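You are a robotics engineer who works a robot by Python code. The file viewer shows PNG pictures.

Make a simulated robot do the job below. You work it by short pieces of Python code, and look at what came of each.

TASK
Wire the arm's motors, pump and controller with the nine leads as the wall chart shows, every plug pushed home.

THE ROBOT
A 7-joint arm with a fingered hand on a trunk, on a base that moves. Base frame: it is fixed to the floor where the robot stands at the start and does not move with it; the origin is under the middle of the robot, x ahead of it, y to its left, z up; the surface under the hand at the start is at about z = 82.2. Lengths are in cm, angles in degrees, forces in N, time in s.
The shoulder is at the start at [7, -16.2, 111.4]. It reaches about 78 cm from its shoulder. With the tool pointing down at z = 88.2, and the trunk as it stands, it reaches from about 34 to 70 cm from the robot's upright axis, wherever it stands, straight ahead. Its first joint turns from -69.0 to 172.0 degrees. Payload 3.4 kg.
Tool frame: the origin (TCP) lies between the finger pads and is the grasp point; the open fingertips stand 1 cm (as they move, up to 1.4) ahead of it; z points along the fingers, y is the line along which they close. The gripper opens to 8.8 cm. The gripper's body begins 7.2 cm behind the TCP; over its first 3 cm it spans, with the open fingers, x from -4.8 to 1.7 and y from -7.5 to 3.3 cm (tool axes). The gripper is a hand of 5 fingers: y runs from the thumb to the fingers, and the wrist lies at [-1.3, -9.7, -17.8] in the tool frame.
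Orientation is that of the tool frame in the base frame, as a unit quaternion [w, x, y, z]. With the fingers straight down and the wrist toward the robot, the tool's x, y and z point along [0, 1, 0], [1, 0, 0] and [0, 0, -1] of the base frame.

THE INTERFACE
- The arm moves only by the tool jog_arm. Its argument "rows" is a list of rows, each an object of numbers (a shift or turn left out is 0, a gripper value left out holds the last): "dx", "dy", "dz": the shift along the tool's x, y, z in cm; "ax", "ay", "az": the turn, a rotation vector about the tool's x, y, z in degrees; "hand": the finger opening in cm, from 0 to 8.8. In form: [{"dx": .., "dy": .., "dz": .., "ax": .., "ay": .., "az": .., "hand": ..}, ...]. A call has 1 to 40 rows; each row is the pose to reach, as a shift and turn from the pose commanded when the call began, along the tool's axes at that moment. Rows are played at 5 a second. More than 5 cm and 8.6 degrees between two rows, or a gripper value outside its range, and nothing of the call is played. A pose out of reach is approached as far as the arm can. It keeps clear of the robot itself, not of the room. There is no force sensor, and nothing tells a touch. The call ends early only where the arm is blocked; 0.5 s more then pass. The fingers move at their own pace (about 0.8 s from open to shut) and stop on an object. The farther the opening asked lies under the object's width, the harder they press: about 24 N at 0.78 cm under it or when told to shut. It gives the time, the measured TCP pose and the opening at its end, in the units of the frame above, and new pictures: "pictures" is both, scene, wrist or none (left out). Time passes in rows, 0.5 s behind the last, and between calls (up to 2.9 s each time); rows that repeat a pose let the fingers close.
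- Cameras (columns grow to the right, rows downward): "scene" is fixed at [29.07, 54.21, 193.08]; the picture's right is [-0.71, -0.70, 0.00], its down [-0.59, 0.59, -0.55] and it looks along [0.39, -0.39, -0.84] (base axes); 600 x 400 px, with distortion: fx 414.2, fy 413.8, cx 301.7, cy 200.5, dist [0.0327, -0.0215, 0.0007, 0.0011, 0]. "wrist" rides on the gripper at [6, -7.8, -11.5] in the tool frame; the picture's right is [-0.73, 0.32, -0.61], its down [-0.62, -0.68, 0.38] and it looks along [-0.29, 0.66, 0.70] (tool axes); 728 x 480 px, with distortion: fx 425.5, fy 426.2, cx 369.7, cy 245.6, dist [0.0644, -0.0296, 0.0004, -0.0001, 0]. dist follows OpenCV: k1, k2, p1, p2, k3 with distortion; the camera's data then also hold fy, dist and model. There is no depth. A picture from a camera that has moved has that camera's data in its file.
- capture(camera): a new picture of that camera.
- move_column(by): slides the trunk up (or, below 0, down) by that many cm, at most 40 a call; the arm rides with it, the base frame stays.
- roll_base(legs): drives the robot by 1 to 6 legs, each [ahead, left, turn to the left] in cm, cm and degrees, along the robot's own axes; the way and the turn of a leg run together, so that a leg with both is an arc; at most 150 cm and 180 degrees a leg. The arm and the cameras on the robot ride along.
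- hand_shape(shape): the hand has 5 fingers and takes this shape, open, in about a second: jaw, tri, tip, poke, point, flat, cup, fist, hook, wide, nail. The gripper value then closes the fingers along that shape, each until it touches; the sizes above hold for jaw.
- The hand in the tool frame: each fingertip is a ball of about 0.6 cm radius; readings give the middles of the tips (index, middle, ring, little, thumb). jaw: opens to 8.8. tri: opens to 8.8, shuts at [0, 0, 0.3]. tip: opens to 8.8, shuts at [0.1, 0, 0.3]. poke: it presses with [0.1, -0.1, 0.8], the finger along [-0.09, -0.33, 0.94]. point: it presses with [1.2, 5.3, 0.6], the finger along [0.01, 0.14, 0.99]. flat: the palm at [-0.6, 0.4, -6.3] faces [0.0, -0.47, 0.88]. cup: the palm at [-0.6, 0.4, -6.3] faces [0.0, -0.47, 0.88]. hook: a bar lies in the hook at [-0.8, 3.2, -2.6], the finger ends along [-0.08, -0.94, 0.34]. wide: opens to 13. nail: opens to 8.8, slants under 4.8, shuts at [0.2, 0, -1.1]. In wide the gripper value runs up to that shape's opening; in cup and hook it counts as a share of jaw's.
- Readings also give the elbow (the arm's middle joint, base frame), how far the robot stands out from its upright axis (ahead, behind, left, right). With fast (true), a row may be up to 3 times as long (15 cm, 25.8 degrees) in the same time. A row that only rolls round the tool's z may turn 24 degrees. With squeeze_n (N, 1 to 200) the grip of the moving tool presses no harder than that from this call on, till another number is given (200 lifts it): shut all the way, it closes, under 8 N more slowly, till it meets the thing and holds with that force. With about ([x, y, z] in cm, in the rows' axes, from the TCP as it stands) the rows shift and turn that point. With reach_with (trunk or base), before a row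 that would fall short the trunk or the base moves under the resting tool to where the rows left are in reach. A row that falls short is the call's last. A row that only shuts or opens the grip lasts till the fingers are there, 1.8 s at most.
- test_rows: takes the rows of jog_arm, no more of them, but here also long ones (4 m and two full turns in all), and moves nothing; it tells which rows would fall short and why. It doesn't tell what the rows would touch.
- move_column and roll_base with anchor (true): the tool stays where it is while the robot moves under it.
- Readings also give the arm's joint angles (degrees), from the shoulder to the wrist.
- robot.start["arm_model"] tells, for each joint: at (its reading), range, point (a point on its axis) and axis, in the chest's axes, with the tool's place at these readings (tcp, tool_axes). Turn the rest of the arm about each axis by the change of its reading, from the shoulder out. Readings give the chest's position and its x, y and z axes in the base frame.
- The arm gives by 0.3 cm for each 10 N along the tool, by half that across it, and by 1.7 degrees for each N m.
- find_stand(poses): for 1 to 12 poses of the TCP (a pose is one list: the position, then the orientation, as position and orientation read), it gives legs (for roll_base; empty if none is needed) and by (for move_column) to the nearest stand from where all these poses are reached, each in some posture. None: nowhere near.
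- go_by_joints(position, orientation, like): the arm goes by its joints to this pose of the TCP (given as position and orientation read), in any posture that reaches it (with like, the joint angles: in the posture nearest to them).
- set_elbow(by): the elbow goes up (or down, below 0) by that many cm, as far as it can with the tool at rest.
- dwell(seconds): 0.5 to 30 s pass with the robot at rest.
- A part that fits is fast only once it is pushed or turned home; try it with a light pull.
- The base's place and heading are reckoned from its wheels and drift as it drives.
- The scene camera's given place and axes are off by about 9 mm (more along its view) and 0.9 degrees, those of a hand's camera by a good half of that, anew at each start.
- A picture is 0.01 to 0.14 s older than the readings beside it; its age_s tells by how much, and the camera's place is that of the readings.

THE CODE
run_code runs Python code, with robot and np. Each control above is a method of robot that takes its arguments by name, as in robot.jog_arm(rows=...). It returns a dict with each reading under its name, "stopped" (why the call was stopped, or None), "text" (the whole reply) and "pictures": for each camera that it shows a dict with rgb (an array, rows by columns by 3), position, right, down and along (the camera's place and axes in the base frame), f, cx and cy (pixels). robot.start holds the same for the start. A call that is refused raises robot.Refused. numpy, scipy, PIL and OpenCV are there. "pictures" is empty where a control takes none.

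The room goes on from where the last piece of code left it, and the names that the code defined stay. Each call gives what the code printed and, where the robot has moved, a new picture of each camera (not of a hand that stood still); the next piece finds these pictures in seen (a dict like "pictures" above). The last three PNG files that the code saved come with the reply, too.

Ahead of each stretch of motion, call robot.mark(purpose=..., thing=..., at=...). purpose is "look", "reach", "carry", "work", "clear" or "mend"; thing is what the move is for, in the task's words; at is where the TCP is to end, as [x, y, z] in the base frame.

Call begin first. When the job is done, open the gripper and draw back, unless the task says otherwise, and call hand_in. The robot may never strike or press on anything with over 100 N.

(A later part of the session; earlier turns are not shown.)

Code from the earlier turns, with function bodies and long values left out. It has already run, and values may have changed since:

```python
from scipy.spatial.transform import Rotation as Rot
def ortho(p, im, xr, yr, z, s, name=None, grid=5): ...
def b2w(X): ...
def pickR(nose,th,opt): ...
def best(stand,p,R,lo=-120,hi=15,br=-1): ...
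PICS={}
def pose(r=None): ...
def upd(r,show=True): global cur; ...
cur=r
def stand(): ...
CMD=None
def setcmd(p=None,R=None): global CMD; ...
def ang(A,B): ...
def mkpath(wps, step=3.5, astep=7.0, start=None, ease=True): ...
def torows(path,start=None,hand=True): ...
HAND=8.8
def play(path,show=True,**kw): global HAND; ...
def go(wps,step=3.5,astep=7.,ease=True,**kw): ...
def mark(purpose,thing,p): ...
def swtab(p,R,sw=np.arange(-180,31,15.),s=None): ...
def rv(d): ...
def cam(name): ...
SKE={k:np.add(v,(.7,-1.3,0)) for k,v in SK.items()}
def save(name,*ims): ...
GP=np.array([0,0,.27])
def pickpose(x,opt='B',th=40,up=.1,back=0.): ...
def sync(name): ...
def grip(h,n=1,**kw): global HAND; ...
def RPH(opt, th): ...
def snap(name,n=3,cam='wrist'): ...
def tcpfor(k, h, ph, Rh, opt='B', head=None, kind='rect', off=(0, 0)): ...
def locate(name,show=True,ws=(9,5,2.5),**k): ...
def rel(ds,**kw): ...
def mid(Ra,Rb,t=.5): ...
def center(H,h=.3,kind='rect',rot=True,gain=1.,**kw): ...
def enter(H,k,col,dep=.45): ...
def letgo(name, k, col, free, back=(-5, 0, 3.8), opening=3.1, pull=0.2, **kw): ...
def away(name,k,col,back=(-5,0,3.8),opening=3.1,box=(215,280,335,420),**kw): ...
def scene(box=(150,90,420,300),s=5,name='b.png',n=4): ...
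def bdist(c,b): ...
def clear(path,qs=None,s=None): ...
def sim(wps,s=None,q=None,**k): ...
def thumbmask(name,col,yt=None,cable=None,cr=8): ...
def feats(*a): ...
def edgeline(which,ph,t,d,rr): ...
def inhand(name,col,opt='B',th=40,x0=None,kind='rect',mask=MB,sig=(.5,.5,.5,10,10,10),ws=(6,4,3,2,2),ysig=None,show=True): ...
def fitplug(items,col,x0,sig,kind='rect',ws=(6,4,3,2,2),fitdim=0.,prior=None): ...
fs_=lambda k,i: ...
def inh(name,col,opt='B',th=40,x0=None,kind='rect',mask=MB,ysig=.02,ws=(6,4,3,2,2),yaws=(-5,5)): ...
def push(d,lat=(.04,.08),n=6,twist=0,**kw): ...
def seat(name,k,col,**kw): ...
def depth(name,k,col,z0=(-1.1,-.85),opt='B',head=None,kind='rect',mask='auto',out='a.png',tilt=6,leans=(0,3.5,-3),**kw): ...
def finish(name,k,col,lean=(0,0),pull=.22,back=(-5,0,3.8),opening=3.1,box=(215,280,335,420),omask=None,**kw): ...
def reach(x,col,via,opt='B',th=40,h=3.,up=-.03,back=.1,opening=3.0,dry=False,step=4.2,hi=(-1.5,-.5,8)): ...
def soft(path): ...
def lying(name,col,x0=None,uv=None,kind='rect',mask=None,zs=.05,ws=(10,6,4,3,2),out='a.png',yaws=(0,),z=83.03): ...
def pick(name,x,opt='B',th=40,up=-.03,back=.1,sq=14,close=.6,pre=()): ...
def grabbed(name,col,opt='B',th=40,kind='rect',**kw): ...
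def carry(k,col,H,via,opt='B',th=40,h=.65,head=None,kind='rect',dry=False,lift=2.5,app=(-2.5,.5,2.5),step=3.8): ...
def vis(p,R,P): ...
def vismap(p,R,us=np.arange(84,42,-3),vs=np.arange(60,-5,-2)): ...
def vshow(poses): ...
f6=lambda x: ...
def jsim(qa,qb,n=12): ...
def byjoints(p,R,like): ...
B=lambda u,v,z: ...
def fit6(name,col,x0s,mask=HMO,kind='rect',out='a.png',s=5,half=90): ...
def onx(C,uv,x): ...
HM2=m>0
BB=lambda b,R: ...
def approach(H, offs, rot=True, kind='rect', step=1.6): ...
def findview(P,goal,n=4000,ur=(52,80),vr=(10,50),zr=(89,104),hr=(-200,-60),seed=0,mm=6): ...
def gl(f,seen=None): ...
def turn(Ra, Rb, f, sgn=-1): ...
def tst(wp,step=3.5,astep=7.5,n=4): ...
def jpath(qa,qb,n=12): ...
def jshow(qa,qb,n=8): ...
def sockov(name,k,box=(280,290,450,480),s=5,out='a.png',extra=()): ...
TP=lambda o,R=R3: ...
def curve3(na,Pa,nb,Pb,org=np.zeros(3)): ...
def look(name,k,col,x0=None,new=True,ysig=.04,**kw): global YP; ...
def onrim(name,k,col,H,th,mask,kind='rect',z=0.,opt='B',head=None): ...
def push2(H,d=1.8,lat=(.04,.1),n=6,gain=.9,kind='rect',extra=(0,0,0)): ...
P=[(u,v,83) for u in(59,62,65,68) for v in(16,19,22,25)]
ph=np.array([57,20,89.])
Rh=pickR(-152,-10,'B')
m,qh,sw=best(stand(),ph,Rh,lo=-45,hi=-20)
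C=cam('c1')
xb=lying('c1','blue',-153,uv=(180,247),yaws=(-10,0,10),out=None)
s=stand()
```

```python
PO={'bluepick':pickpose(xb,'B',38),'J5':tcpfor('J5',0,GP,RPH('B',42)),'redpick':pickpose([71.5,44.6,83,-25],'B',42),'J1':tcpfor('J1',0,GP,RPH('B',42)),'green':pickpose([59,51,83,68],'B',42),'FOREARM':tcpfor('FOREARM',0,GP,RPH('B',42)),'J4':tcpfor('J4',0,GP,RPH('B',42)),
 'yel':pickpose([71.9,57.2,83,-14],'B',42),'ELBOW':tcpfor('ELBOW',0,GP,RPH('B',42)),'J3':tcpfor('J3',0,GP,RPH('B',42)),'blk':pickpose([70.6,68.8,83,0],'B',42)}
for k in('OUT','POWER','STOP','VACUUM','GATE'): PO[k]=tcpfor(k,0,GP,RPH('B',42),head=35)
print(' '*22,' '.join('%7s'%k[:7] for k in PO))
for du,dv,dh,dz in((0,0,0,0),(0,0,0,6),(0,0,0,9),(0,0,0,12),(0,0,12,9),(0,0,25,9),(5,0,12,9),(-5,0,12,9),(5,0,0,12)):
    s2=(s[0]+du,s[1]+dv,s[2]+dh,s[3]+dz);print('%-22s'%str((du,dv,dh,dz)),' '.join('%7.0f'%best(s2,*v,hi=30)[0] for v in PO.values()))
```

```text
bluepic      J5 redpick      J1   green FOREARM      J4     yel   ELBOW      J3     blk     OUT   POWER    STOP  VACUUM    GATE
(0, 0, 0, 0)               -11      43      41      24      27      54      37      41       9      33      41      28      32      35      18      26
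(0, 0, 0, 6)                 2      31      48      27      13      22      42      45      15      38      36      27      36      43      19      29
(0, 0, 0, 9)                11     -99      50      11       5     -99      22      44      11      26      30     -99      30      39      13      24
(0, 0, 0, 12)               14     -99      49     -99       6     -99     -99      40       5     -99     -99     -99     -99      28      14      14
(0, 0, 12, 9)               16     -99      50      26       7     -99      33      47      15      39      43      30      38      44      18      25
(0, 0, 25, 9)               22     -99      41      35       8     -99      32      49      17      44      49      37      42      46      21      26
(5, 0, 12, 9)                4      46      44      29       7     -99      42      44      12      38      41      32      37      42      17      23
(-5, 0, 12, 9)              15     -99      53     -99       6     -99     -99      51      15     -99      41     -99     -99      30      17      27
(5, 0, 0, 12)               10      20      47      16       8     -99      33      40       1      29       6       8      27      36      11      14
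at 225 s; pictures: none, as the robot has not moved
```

```python
for dz in(6,7,8,9):
    s2=(s[0],s[1],s[2],s[3]+dz)
    print(dz,[(th,round(float(best(s2,*pickpose(xb,'B',th),hi=40)[0])),round(float(best(s2,*tcpfor('J5',-2,GP,RPH('B',th)))[0]))) for th in(32,36,40,46)],best(s2,*pickpose(xb,'B',36),hi=40)[1:],best(s2,*tcpfor('J5',-2,GP,RPH('B',40)))[1:])
def fs(poses):
    L=[]
    for p_,R_ in poses:
        q=Rot.from_matrix(np.stack([b2w(R_[:,i]) for i in range(3)],1)).as_quat();L.append([float(v) for v in np.r_[b2w(p_),q[3],q[:3]]])
    return robot.find_stand(poses=L)['text']
print(fs([pickpose(xb,'B',38),PO['J5']]))
```

```text
6 [(32, 3, -99), (36, 1, -99), (40, 1, -99), (46, 5, -99)] (array([  6.72,  -5.51,  39.92,  71.08, -59.56, -80.23,  53.71]), np.float64(15.0)) (None, None)
7 [(32, 5, -99), (36, 5, -99), (40, 5, -99), (46, 9, -99)] (array([  9.05,  -6.72,  44.53,  67.65, -63.54, -76.21,  54.41]), np.float64(20.0)) (None, None)
8 [(32, 6, -99), (36, 9, -99), (40, 9, -99), (46, 9, -99)] (array([ 11.47,  -7.51,  49.28,  63.99, -67.76, -72.29,  55.53]), np.float64(25.0)) (None, None)
9 [(32, 10, -99), (36, 12, -99), (40, 15, -99), (46, 10, -99)] (array([ 13.92,  -7.86,  54.14,  60.04, -72.31, -68.54,  57.15]), np.float64(30.0)) (None, None)
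legs: []
by: -20.0
at 225 s; pictures: scene, wrist
```

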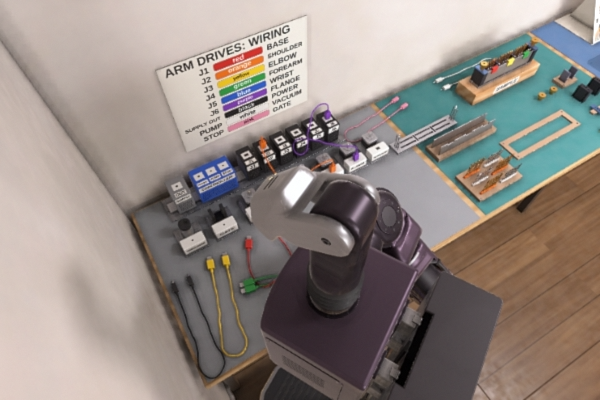

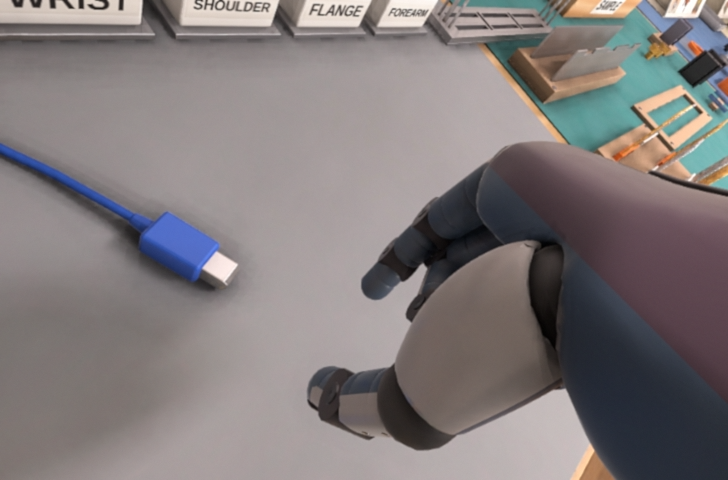

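```python
mark('reach','blue lead plug',pickpose(xb,'B',42)[0]);r=upd(robot.move_column(by=9,anchor=True),True);print(r['stopped'],stand());setcmd()
TH=42;p,R=pickpose(xb,'B',TH,-.03,.1);ph=p+[0,0,3];m,qh,sw=best(stand(),ph,R,hi=35);print(m,qh,sw);jshow(cur['joint angles'],qh,6)
tst([((60,21,88.5),mid(CMD[1],R,.5)),(ph,R),(p,R)],3.5,7.5,n=3)
```

```text
t 227.3 p [56.93 20.01 88.91] w 3.24 q [-41.8, 1.7, 19.9, 110.6, -24.2, -56.2, 92.8] stop None
None (np.float64(26.35684198347151), np.float64(44.73623342055424), 28.200000000000003, np.float64(141.98))
2.5442402723389534 [ 13.25  -6.77  47.74  63.57 -70.52 -78.46  52.12] 25.0
[56.7 20.1 89.1] z [ 0.16  0.08 -0.98] y [ 0.47 -0.88  0.  ]
[59.2 17.2 87.9] z [ 0.09 -0.09 -0.99] y [ 0.45 -0.88  0.12]
[60.9 15.3 87. ] z [-0.02 -0.21 -0.98] y [ 0.43 -0.88  0.18]
[62.  14.9 86.3] z [-0.16 -0.29 -0.94] y [ 0.43 -0.88  0.2 ]
[62.8 15.8 85.8] z [-0.31 -0.32 -0.89] y [ 0.43 -0.89  0.17]
[63.8 18.2 85.7] z [-0.46 -0.32 -0.83] y [ 0.44 -0.89  0.1 ]
[65.  21.7 86.1] z [-0.59 -0.31 -0.74] y [ 0.47 -0.88 -0.  ]
clear: {}
sim: 9 rows worst 0.0 0.0 min margin 0.0 max step 18.0 end [ 12.   1.  36.  51. -61. -81.  63.] 12
clear: {'table': (1.5, 'thb2', 8)}
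every row is in reach
  best margins [20, 7, -1, -6, -2]
   [-39.   4.  18. 110. -24. -64.  90.] -50
   [-20.  -2.  25. 102. -33. -81.  66.] -14
   [  7.  -6.  41.  72. -62. -81.  52.] 17
at 227 s; pictures: scene, wrist
```

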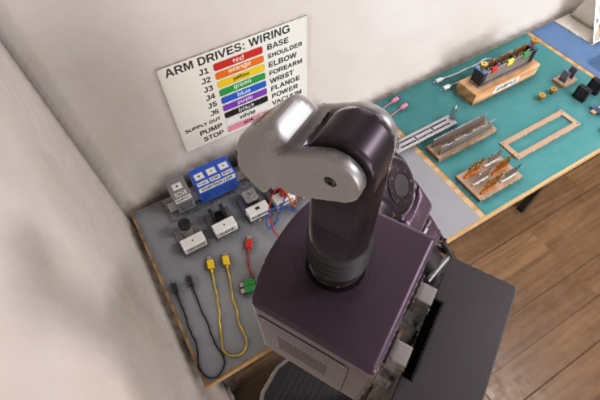

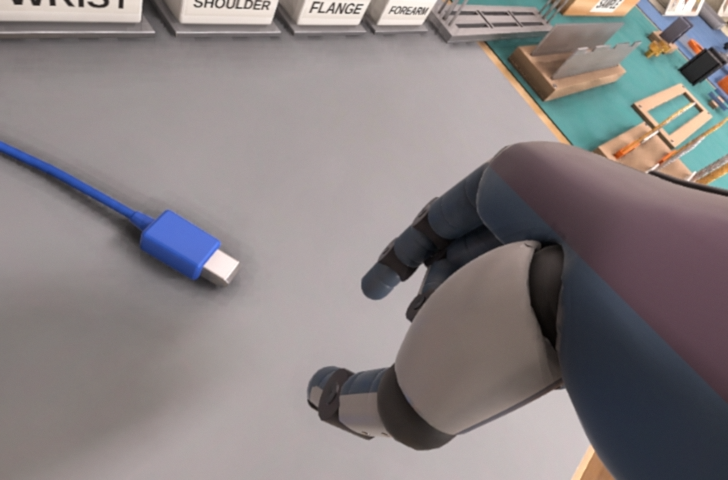

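```python
im=scene((220,160,330,310),8,'b.png')
ph=p+[0,0,3.3];m,qh,sw=best(stand(),ph,R,hi=35);r=byjoints(ph,R,qh);snap('c2');x=lying('c2','blue',xb,mask=HM2)
```

```text
t 229.4 p [64.93 21.69 86.34] w 3.24 q [11.0, -5.8, 43.4, 65.3, -66.8, -81.2, 52.5] stop None
  err [ 0.01  0.09 -0.08] 0.12397183923553245
c2 blue [  64.58   21.27   82.86 -151.62] (156, 0.208) [0.01 0.02 0.01 0.19] [(-152, (156, 0.208))]
at 229 s; pictures: scene, wrist, b.png, a.png
```

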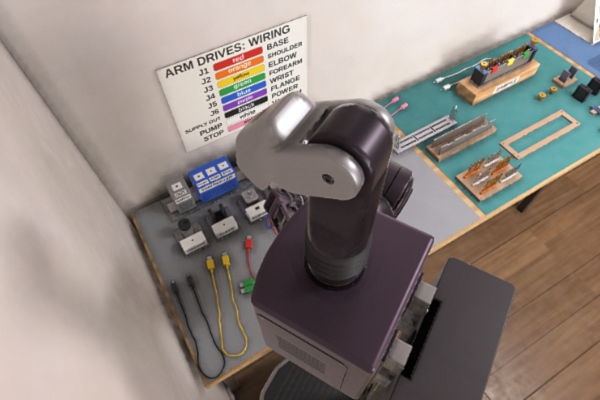

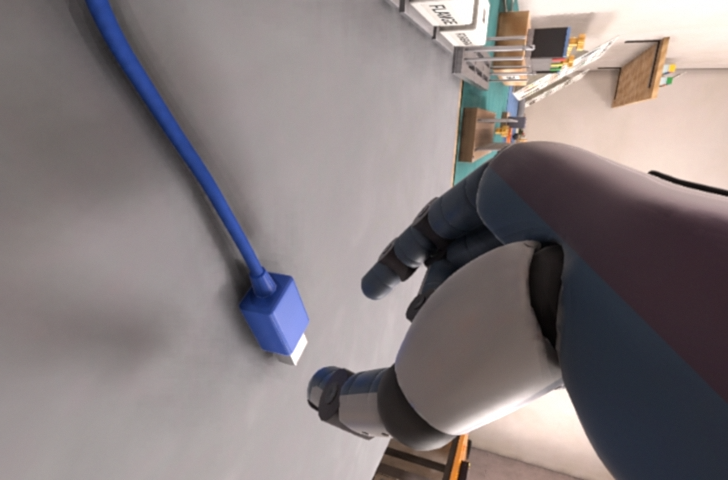

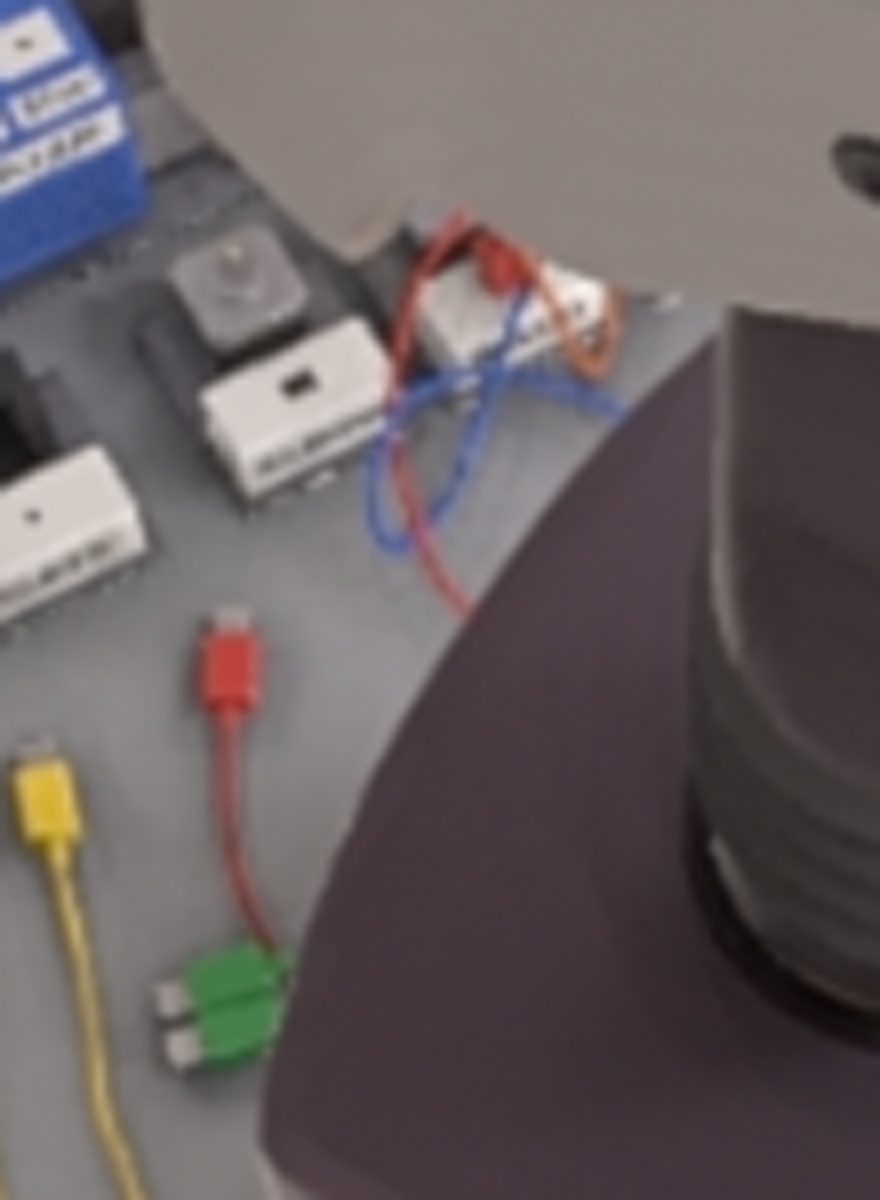

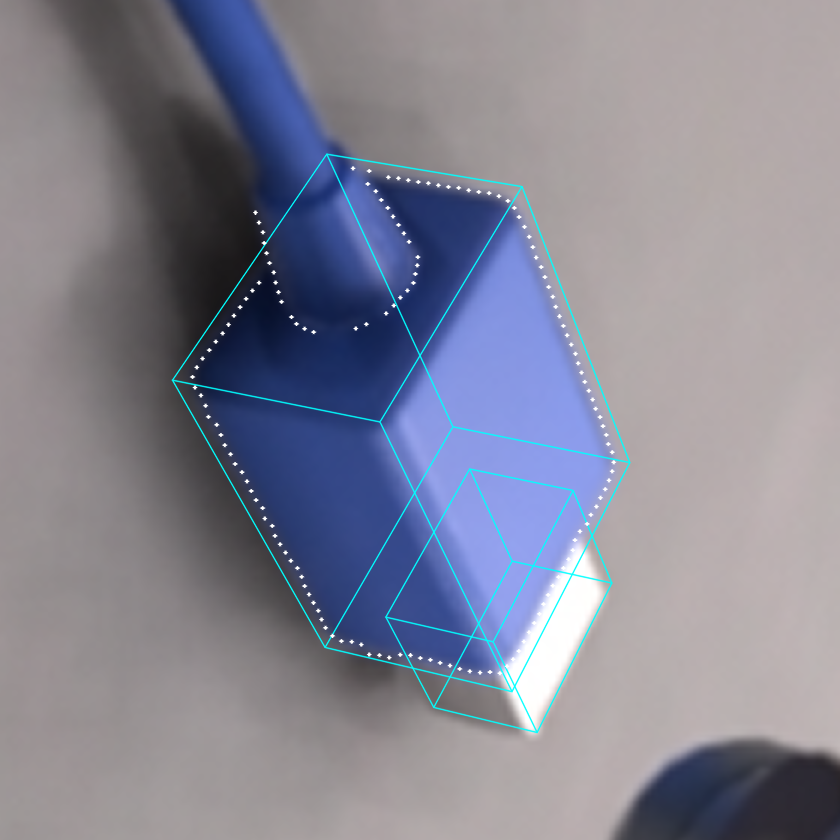

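```python
x[2]=82.9;sync('c2');p,R=pickpose(x,'B',TH,-.03,.1);t=robot.test_rows(rows=torows(mkpath([(p,R)],2,6),hand=False))['text'].split('\n')[0];print(t)
if t.startswith('every'):
    pick('c2',x,th=TH);YP=0.;H=grabbed('c2g','blue',th=TH)
    p,R=CMD;ps,Rs=tcpfor('J5',.65,H[1],RPH('B',TH)@rv([0,H[0][4],0]))
    wp=[(p+[0,-.3,1.5],mid(R,Rs,.03)),((68,17,88),mid(R,Rs,.35)),((74,14,94),mid(R,Rs,.8)),((79,13,98),Rs)];tst(wp,3.5,7.5)
```

```text
every row is in reach
t 230.6 p [64.73 21.47 83.17] w 3.24 q [12.3, -1.4, 40.7, 51.9, -65.1, -78.0, 61.4] stop None
  err [-0.1   0.07  0.1 ] [ 0.15 -0.15 -0.08]
t 231.7 p [64.62 21.07 83.36] w 1.49 q [12.1, -1.4, 40.8, 52.3, -65.4, -78.3, 61.3] stop None
  tips [0.45, 1.29, 0.23] [-0.25, -1.08, 0.26]
c2g inhand [ -0.23   0.03  -0.   -11.32   0.21   7.13] (104, 0.282) starts [(7.1, 104, 0.282), (7.3, 104, 0.305), (7.4, 104, 0.291)]
sim: 15 rows worst 0.0 0.0 min margin 0.0 max step 7.0 end [-14.  11.  33.  95. -31. -51. 124.] -28
clear: {}
every row is in reach
  best margins [-3, 2, 9, 17, 21, 24, 28, 31]
   [  7.  -2.  37.  64. -59. -81.  59.] 11
   [ -6.   6.  28.  82. -37. -80.  73.] -13
   [-16.  10.  28.  94. -27. -69.  96.] -28
   [-17.  11.  31.  96. -29. -56. 116.] -30
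at 232 s; pictures: scene, wrist, b.png
```

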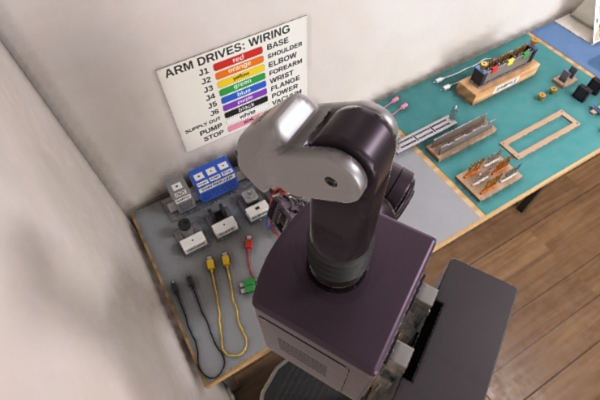

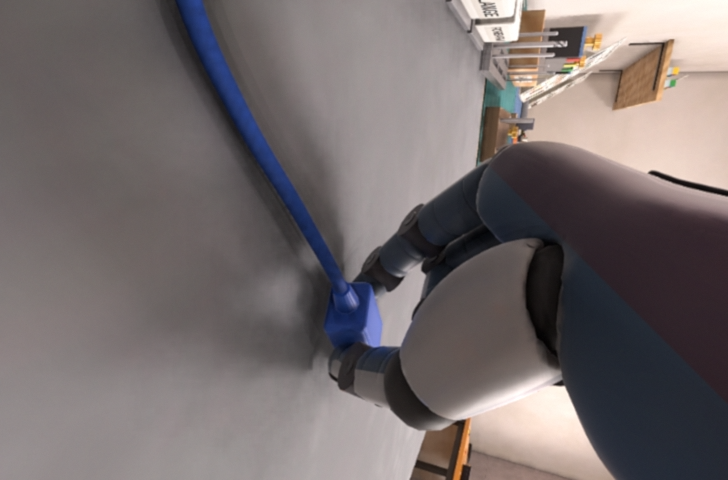

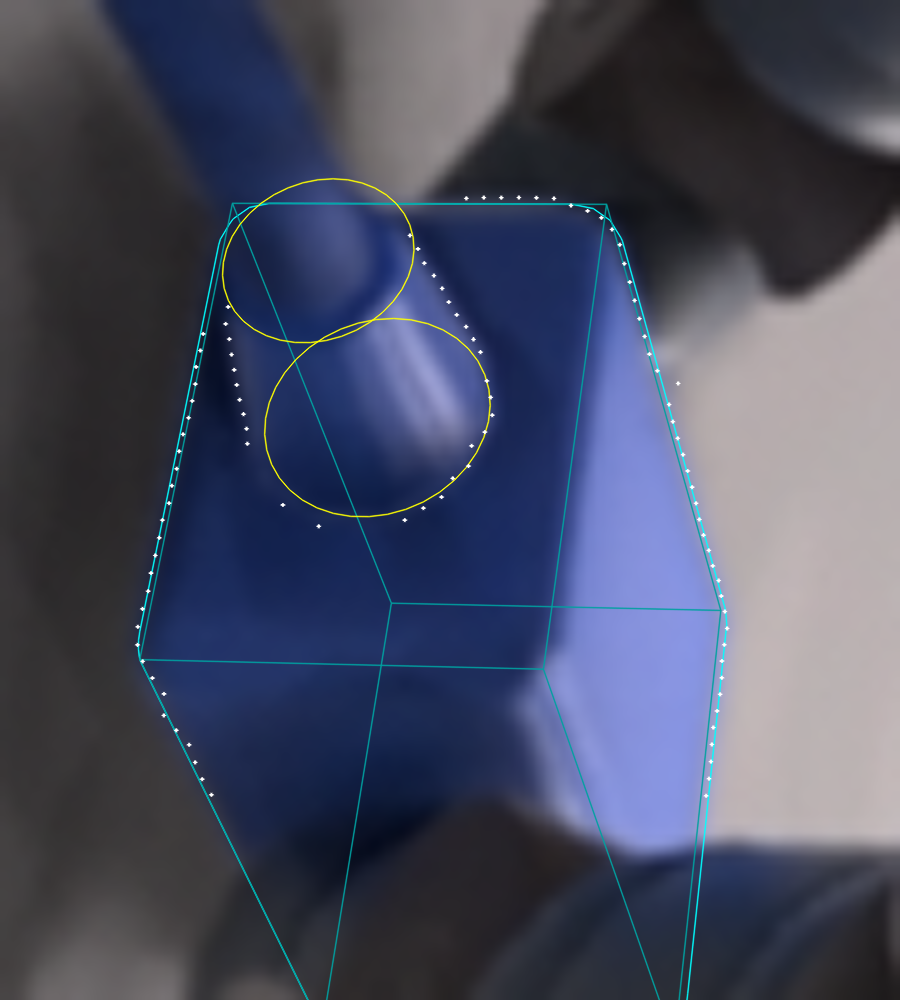

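```python
mark('carry','blue lead plug to J5',ps);play([(p+[0,-.2,.7],mid(R,Rs,.01),HAND),(p+[0,-.3,1.5],mid(R,Rs,.03),HAND)]);H=grabbed('c3','blue',th=TH);print(PICS['c3']['tips'][[0,4]])
```

```text
t 232.8 p [64.94 21.11 84.46] w 1.48 q [9.1, -2.4, 38.4, 60.5, -61.3, -80.4, 58.9] stop None
  err [ 0.11  0.01 -0.11] [0.03 0.16 0.01]
c3 inhand [-0.28 -0.   -0.14  7.92  0.82 -8.39] (101, 0.172) starts [(-8.5, 100, 0.18), (-8.7, 100, 0.213), (-8.4, 101, 0.172)]
[[ 0.01  1.28  0.28]
 [ 0.4  -1.32  0.18]]
at 233 s; pictures: scene, wrist, b.png
```

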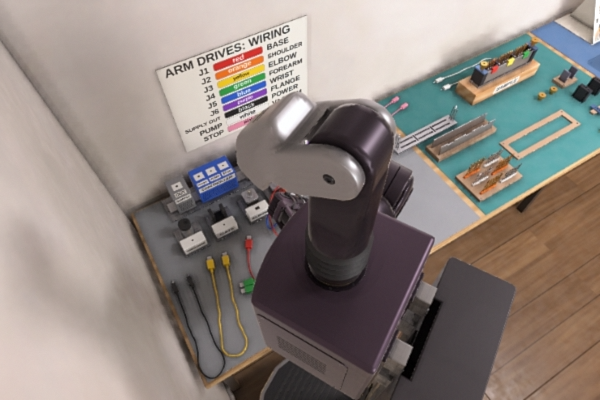

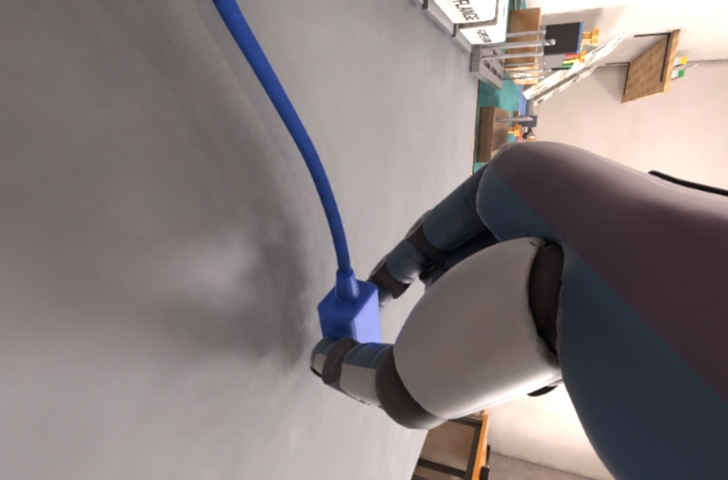

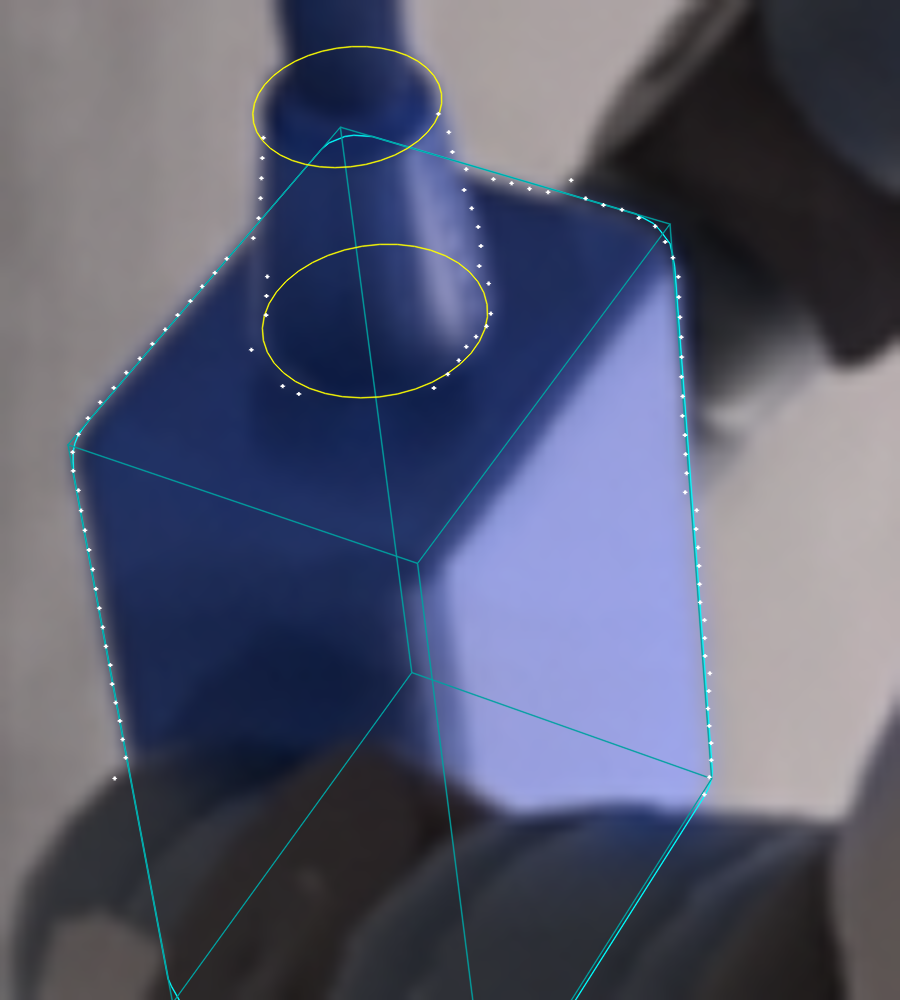

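```python
mark('mend','blue lead plug',p+[0,0,.1]);p1=p+[0,0,.3]
play([(p+[0,-.1,.8],R,HAND),(p1,R,HAND),(p1,R,3.0),(p1+[0,0,.8],R,3.0),(p1+[0,0,1.6],R,3.0)])
snap('c4');x=lying('c4','blue',xb,mask=HM2,yaws=(-8,0,8),zs=.02)
```

```text
t 235.1 p [64.88 21.36 84.99] w 3.01 q [10.4, -3.0, 39.7, 60.3, -63.5, -81.5, 56.3] stop None
  err [ 0.06 -0.05  0.02] [ 0.13  0.07 -0.23]
c4 blue [  64.9    21.19   82.91 -156.83] (151, 0.344) [0.01 0.01 0.01 0.22] [(-157, (151, 0.354)), (-157, (151, 0.35)), (-157, (151, 0.344))]
at 235 s; pictures: scene, wrist, a.png
```

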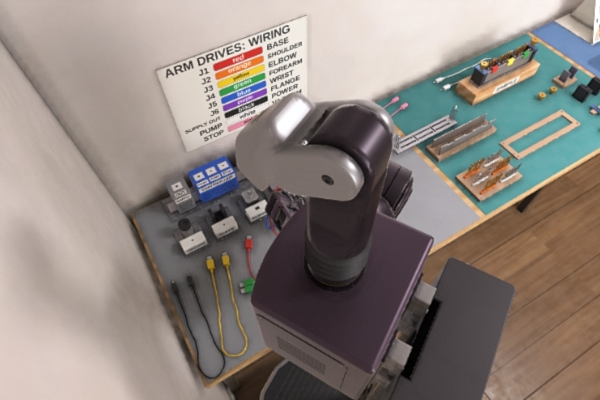

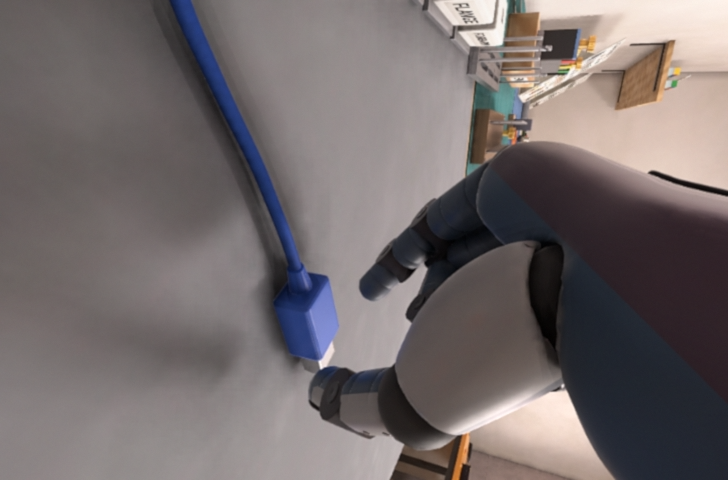

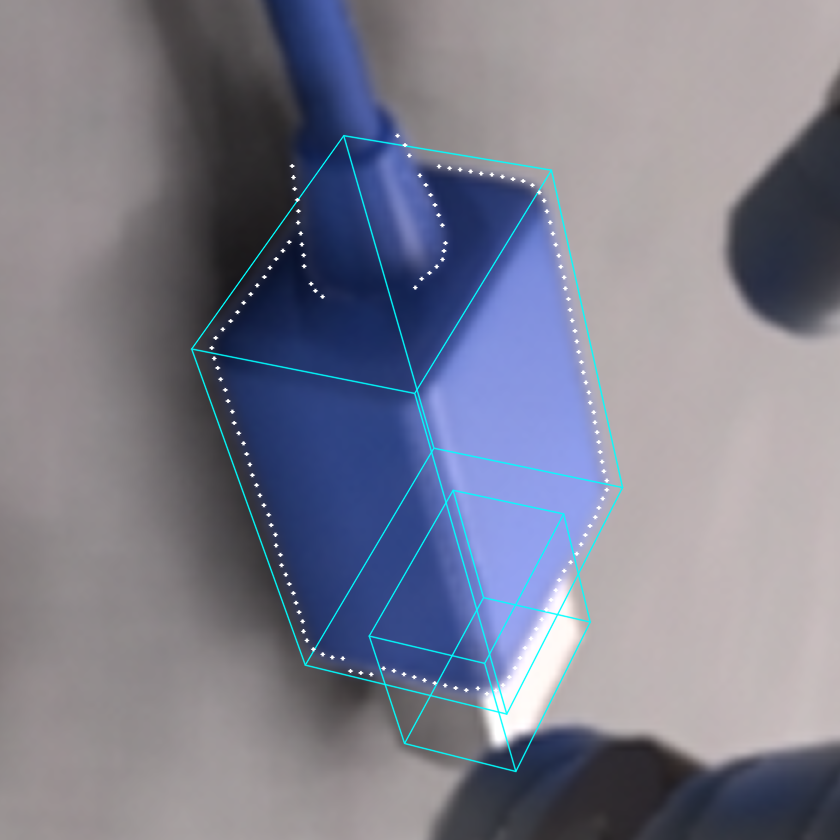

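```python
def pick2(name,x,th,up=.08,back=.15,sq=14,close=.6,zt=83.0,opt='B'):
    sync(name);C=cam(name);d=x[:3]-C['position'];x=x.copy();zt=(zt+x[2])/2+.02;x[:3]=x[:3]+d*(zt-x[2])/d[2]
    p,R=pickpose(x,opt,th,up,back);h=CMD[0][2]-p[2];wp=([(p+[0,0,1.6],R)] if h>2.2 else [])+[(p+[0,0,.6],R),(p,R)];path=soft(mkpath(wp,1.8,6))
    t=robot.test_rows(rows=torows(path,hand=False))['text'].split('\n')[0]
    if not t.startswith('every'): print(t);return False
    play(path);grip(close,squeeze_n=sq);print('  shift',pose()[0]-CMD[0]);return True
if pick2('c4',x,TH,up=.13): H=grabbed('c4g','blue',th=TH)
```

```text
t 236.2 p [65.15 21.37 83.42] w 3.01 q [17.2, -1.5, 49.0, 47.6, -71.3, -77.7, 63.1] stop None
  err [-0.13 -0.06  0.12] [-0.19  0.16  0.39]
t 237.8 p [65.16 21.39 83.42] w 1.17 q [17.2, -1.5, 48.9, 47.6, -71.3, -77.6, 63.1] stop None
  tips [0.06, 1.26, 0.32] [0.0, -1.3, 0.21]
  shift [-0.12 -0.05  0.12]
c4g inhand [ 0.24 -0.   -0.28 -1.26 -0.08  0.59] (100, 0.178) starts [(0.5, 100, 0.186), (0.4, 99, 0.184), (0.6, 100, 0.178)]
at 238 s; pictures: scene, wrist, b.png
```

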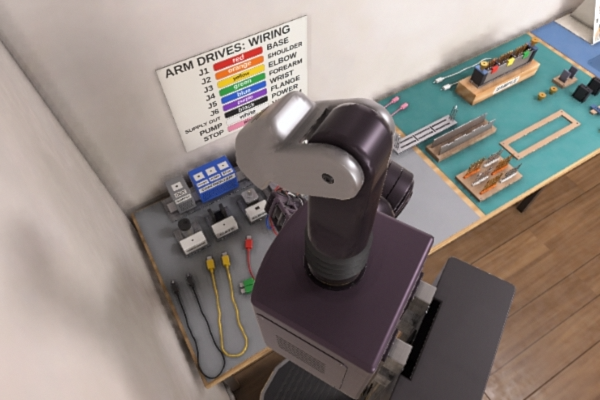

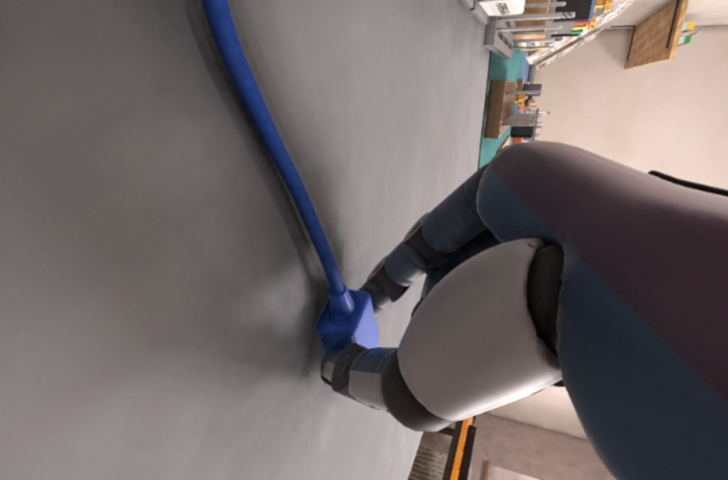

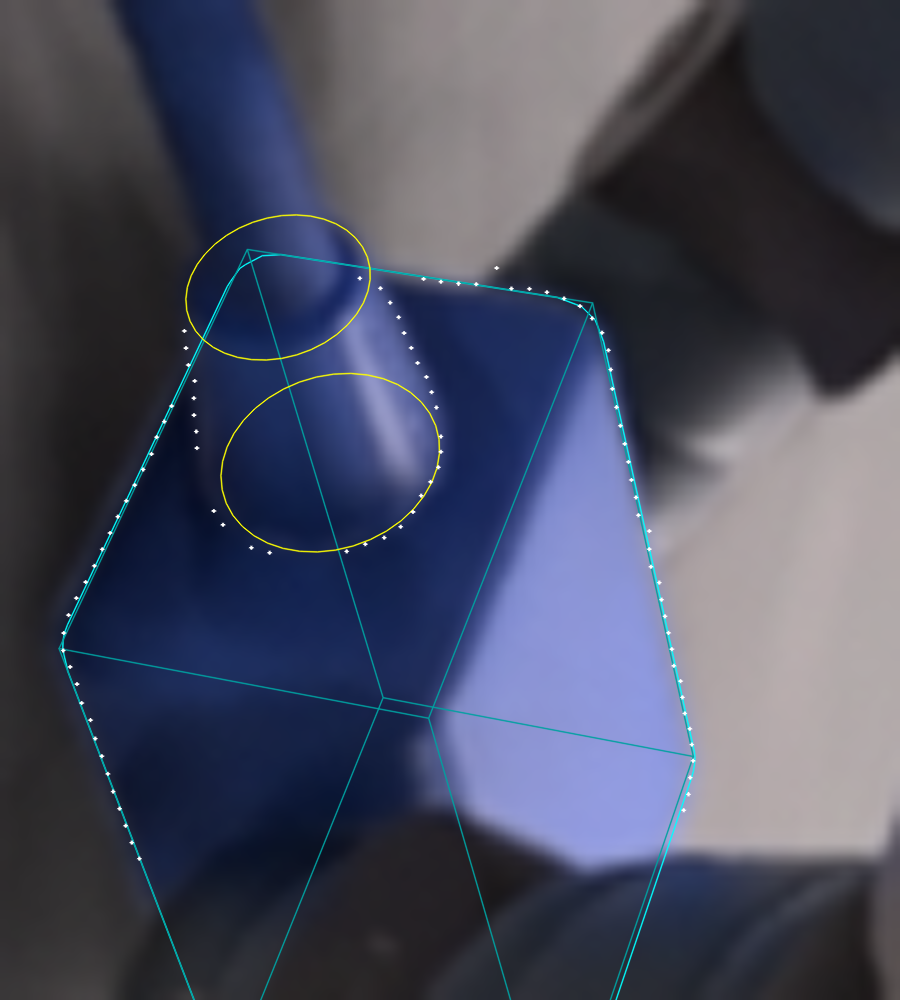

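```python
p,R=CMD;ps,Rs=tcpfor('J5',.65,H[1],RPH('B',TH)@rv([0,H[0][4],0]))
wp=[(p+[0,-.3,1.5],mid(R,Rs,.03)),((68,17,88),mid(R,Rs,.35)),((74,14,94),mid(R,Rs,.8)),((80,13,99),Rs)]
t=robot.test_rows(rows=torows(mkpath(wp,3.5,7.5),hand=False))['text'].split('\n')[0];print(t)
if t.startswith('every'):
    mark('carry','blue lead plug to J5',ps);go(wp,3.5,7.5);im=scene((220,130,380,310),6,'a.png');H=grabbed('c5','blue',th=TH)
```

```text
every row is in reach
t 241.1 p [79.89 13.12 99.1 ] w 1.18 q [-13.9, 12.1, 32.6, 96.4, -30.0, -53.2, 122.1] stop None
  err [-0.11  0.12  0.1 ] [0.01 0.01 0.23]
c5 inhand [ 0.32  0.03 -0.3  -4.64 -2.07  0.9 ] (127, 0.34) starts [(0.9, 127, 0.356), (0.8, 125, 0.36), (0.9, 127, 0.34)]
at 243 s; pictures: scene, wrist, a.png, b.png
```

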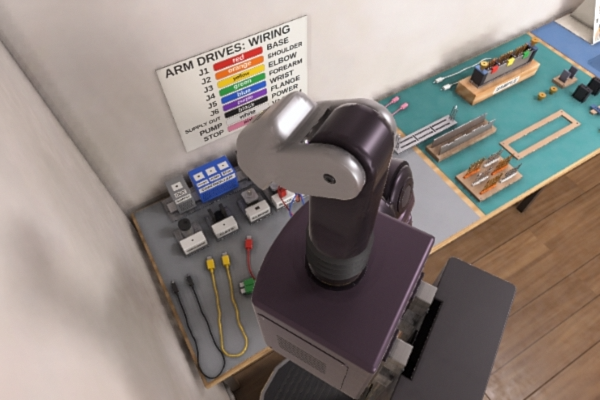

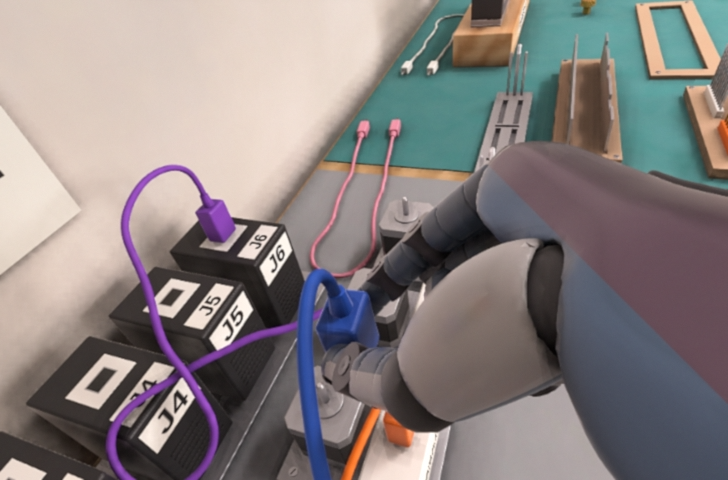

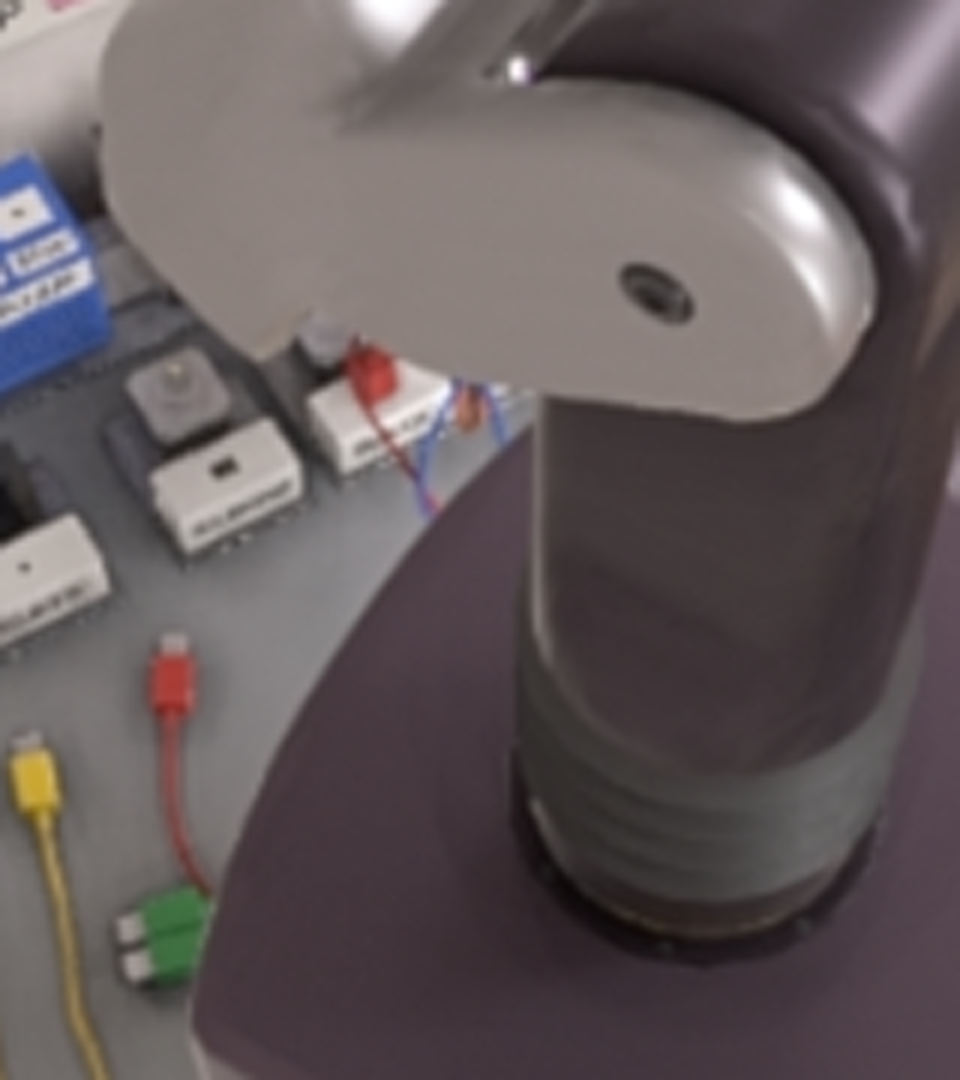

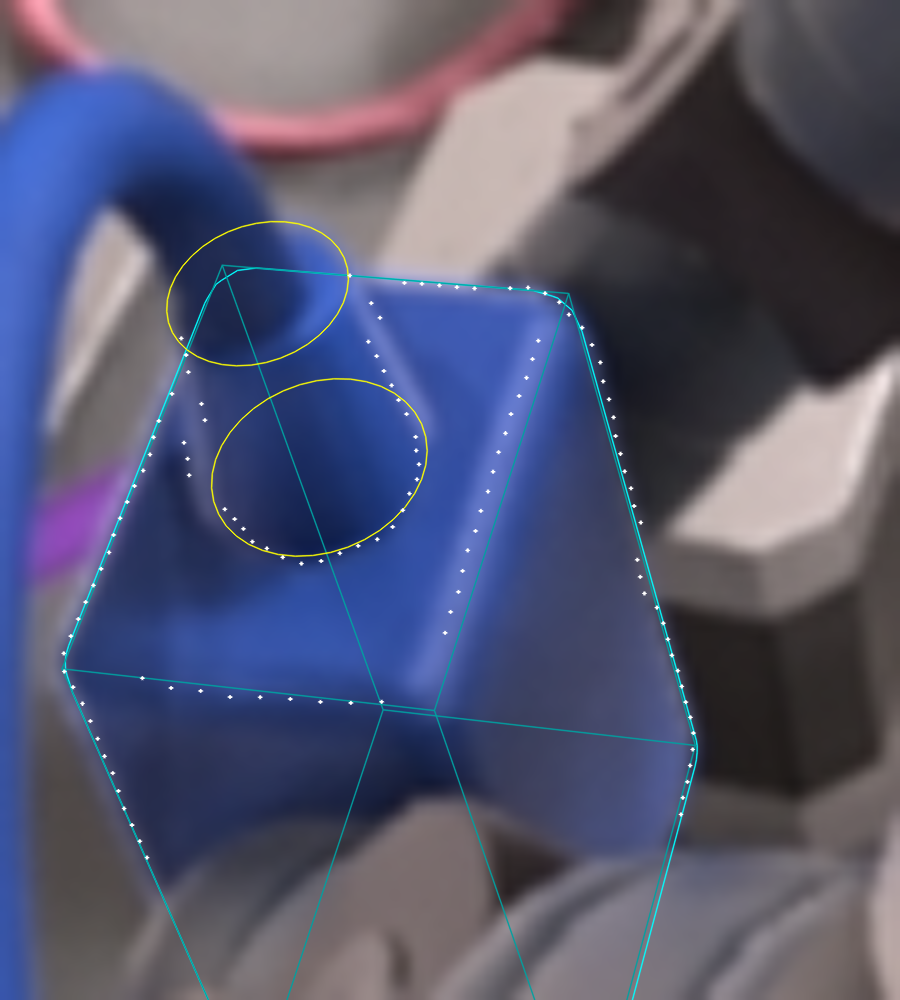

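```python
locate('c5');curve3('c5',[(150,177),(127,215),(133,255),(150,300),(163,345),(185,375),(210,420)],'r4',[(322,125),(305,117),(292,125),(291,142),(305,165),(330,195),(355,218),(377,245),(378,262)],SKE['J5'])
curve3('c5',[(290,328),(250,340),(215,355),(150,392),(118,425)],'r4',[(470,113),(440,138),(400,172),(360,198),(335,225),(323,248),(328,270)],SKE['J5'])
c0=CMD;r=upd(robot.move_column(by=-9,anchor=True),True);print(r['stopped'],stand());setcmd();print(CMD[0]-c0[0],ang(CMD[1],c0[1]))
```

```text
c5 222 med 0.15 [ 0.03 -0.01 -0.01 -0.05  0.02  0.05] +- [0.02 0.02 0.02]
(150, 177) [ 3.7 -5.9  5. ] 0.0 d at 85.9/87/88 [23.5 21.4 19.4]
(127, 215) [ 0.9 -1.2  5.8] 4.7 d at 85.9/87/88 [41.8 39.1 36.5]
(133, 255) [-1.7  1.4  5.6] 0.2 d at 85.9/87/88 [42.1 39.1 36.2]
(150, 300) [-3.   2.8  3.9] 0.3 d at 85.9/87/88 [37.3 33.7 30.2]
(163, 345) [-4.6  4.5  2.8] 0.2 d at 85.9/87/88 [36.5 32.7 28.9]
(185, 375) [-5.5  5.1  1.2] 0.3 d at 85.9/87/88 [25.7 22.1 18.7]
(210, 420) [-6.6  6.  -1.3] 0.2 d at 85.9/87/88 [5.5 5.4 5.2]
(290, 328) [-9.7  1.3  1.3] 0.1 d at 85.9/87/88 [30.6 26.3 22.1]
(250, 340) [-7.9  2.5  1.3] 0.2 d at 85.9/87/88 [30.8 26.5 22.4]
(215, 355) [-6.8  3.9  1.7] 0.3 d at 85.9/87/88 [27.6 24.1 20.7]
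(150, 392) [-4.1  6.3  1. ] 0.1 d at 85.9/87/88 [4.1 5.8 7.3]
(118, 425) [-3.3  7.9  0.5] 0.2 d at 85.9/87/88 [16.9 11.7  7.9]
t 244.6 p [79.84 13.   99.22] w 1.15 q [-15.5, 16.3, 35.0, 114.1, -20.4, -69.9, 112.1] stop None
None (np.float64(26.62683521730725), np.float64(44.56769958512966), 28.200000000000003, np.float64(133.15))
[-0.16  0.    0.22] 0.426962400530245
at 245 s; pictures: scene, wrist
```

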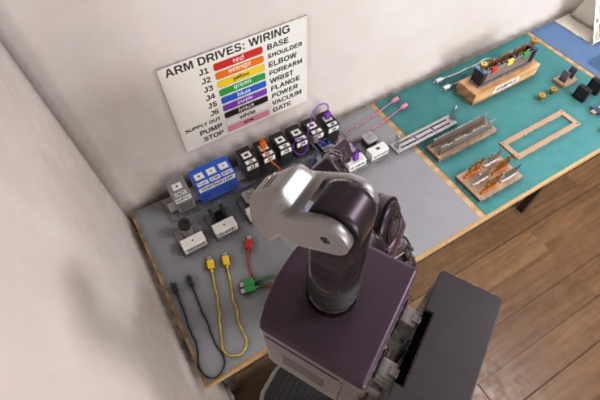

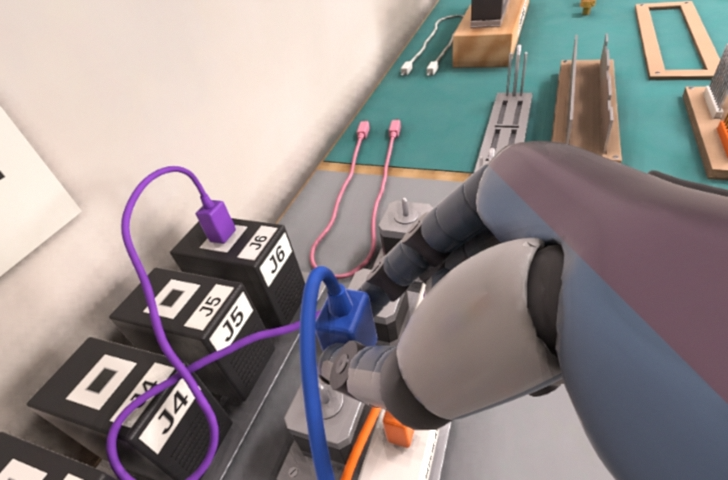

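```python
CBb=[(313,280),(309,310),(309,345),(313,385)]
H=look('c6','J5','blue',H[0],th=TH,g=1.,cable=CBb,cr=9)
approach(H,[(-10,2,4.2),(-5,.3,2.4),(-1.8,0,1.1),(0,0,.6)],step=2.5);H=look('c7','J5','blue',H[0],th=TH,g=1.)
```

```text
c6 221 med 0.13 [ 0.07  0.02 -0.04 -0.   -0.04  0.01] +- [0.02 0.02 0.02]
c6 inhand [ 0.29 -0.   -0.34 -1.93 -0.99 -0.46] (112, 0.326) starts [(-0.5, 111, 0.326), (-0.7, 110, 0.342), (-0.5, 112, 0.326)]
  tip-socket [-15.65   4.66   4.97] tilt [0.43 1.04 2.33]
  yt 345 tcp-cmd [ 0.03 -0.   -0.03] fingers [-15.92   3.55   7.82] [-16.05   5.94   7.86] chest [0.0002, -0.0019]
t 247.2 p [95.56  8.38 94.94] w 0.97 q [14.7, 29.6, 28.4, 61.6, -29.2, -48.6, 120.0] stop None
  err [ 0.12 -0.01  0.1 ] [-0.08  0.07  0.02]
  c7 12 med 0.13 [ 0.05 -0.01  0.05  0.04 -0.02 -0.06] +- [0.01 0.01 0.03]
c7 inhand [ 0.33 -0.08 -0.31 -5.73  6.33  3.02] (94, 0.335) starts [(2.8, 94, 0.343), (2.7, 93, 0.329), (3.0, 94, 0.335)]
  tip-socket [ 0.4  -0.14  0.77] tilt [-3.83 -7.07  3.7 ]
  yt 347 tcp-cmd [ 0.14 -0.07  0.15] fingers [-0.22 -1.13  3.43] [-0.33  1.39  3.59] chest [0.0008, -0.0021]
at 248 s; pictures: scene, wrist, a.png
```

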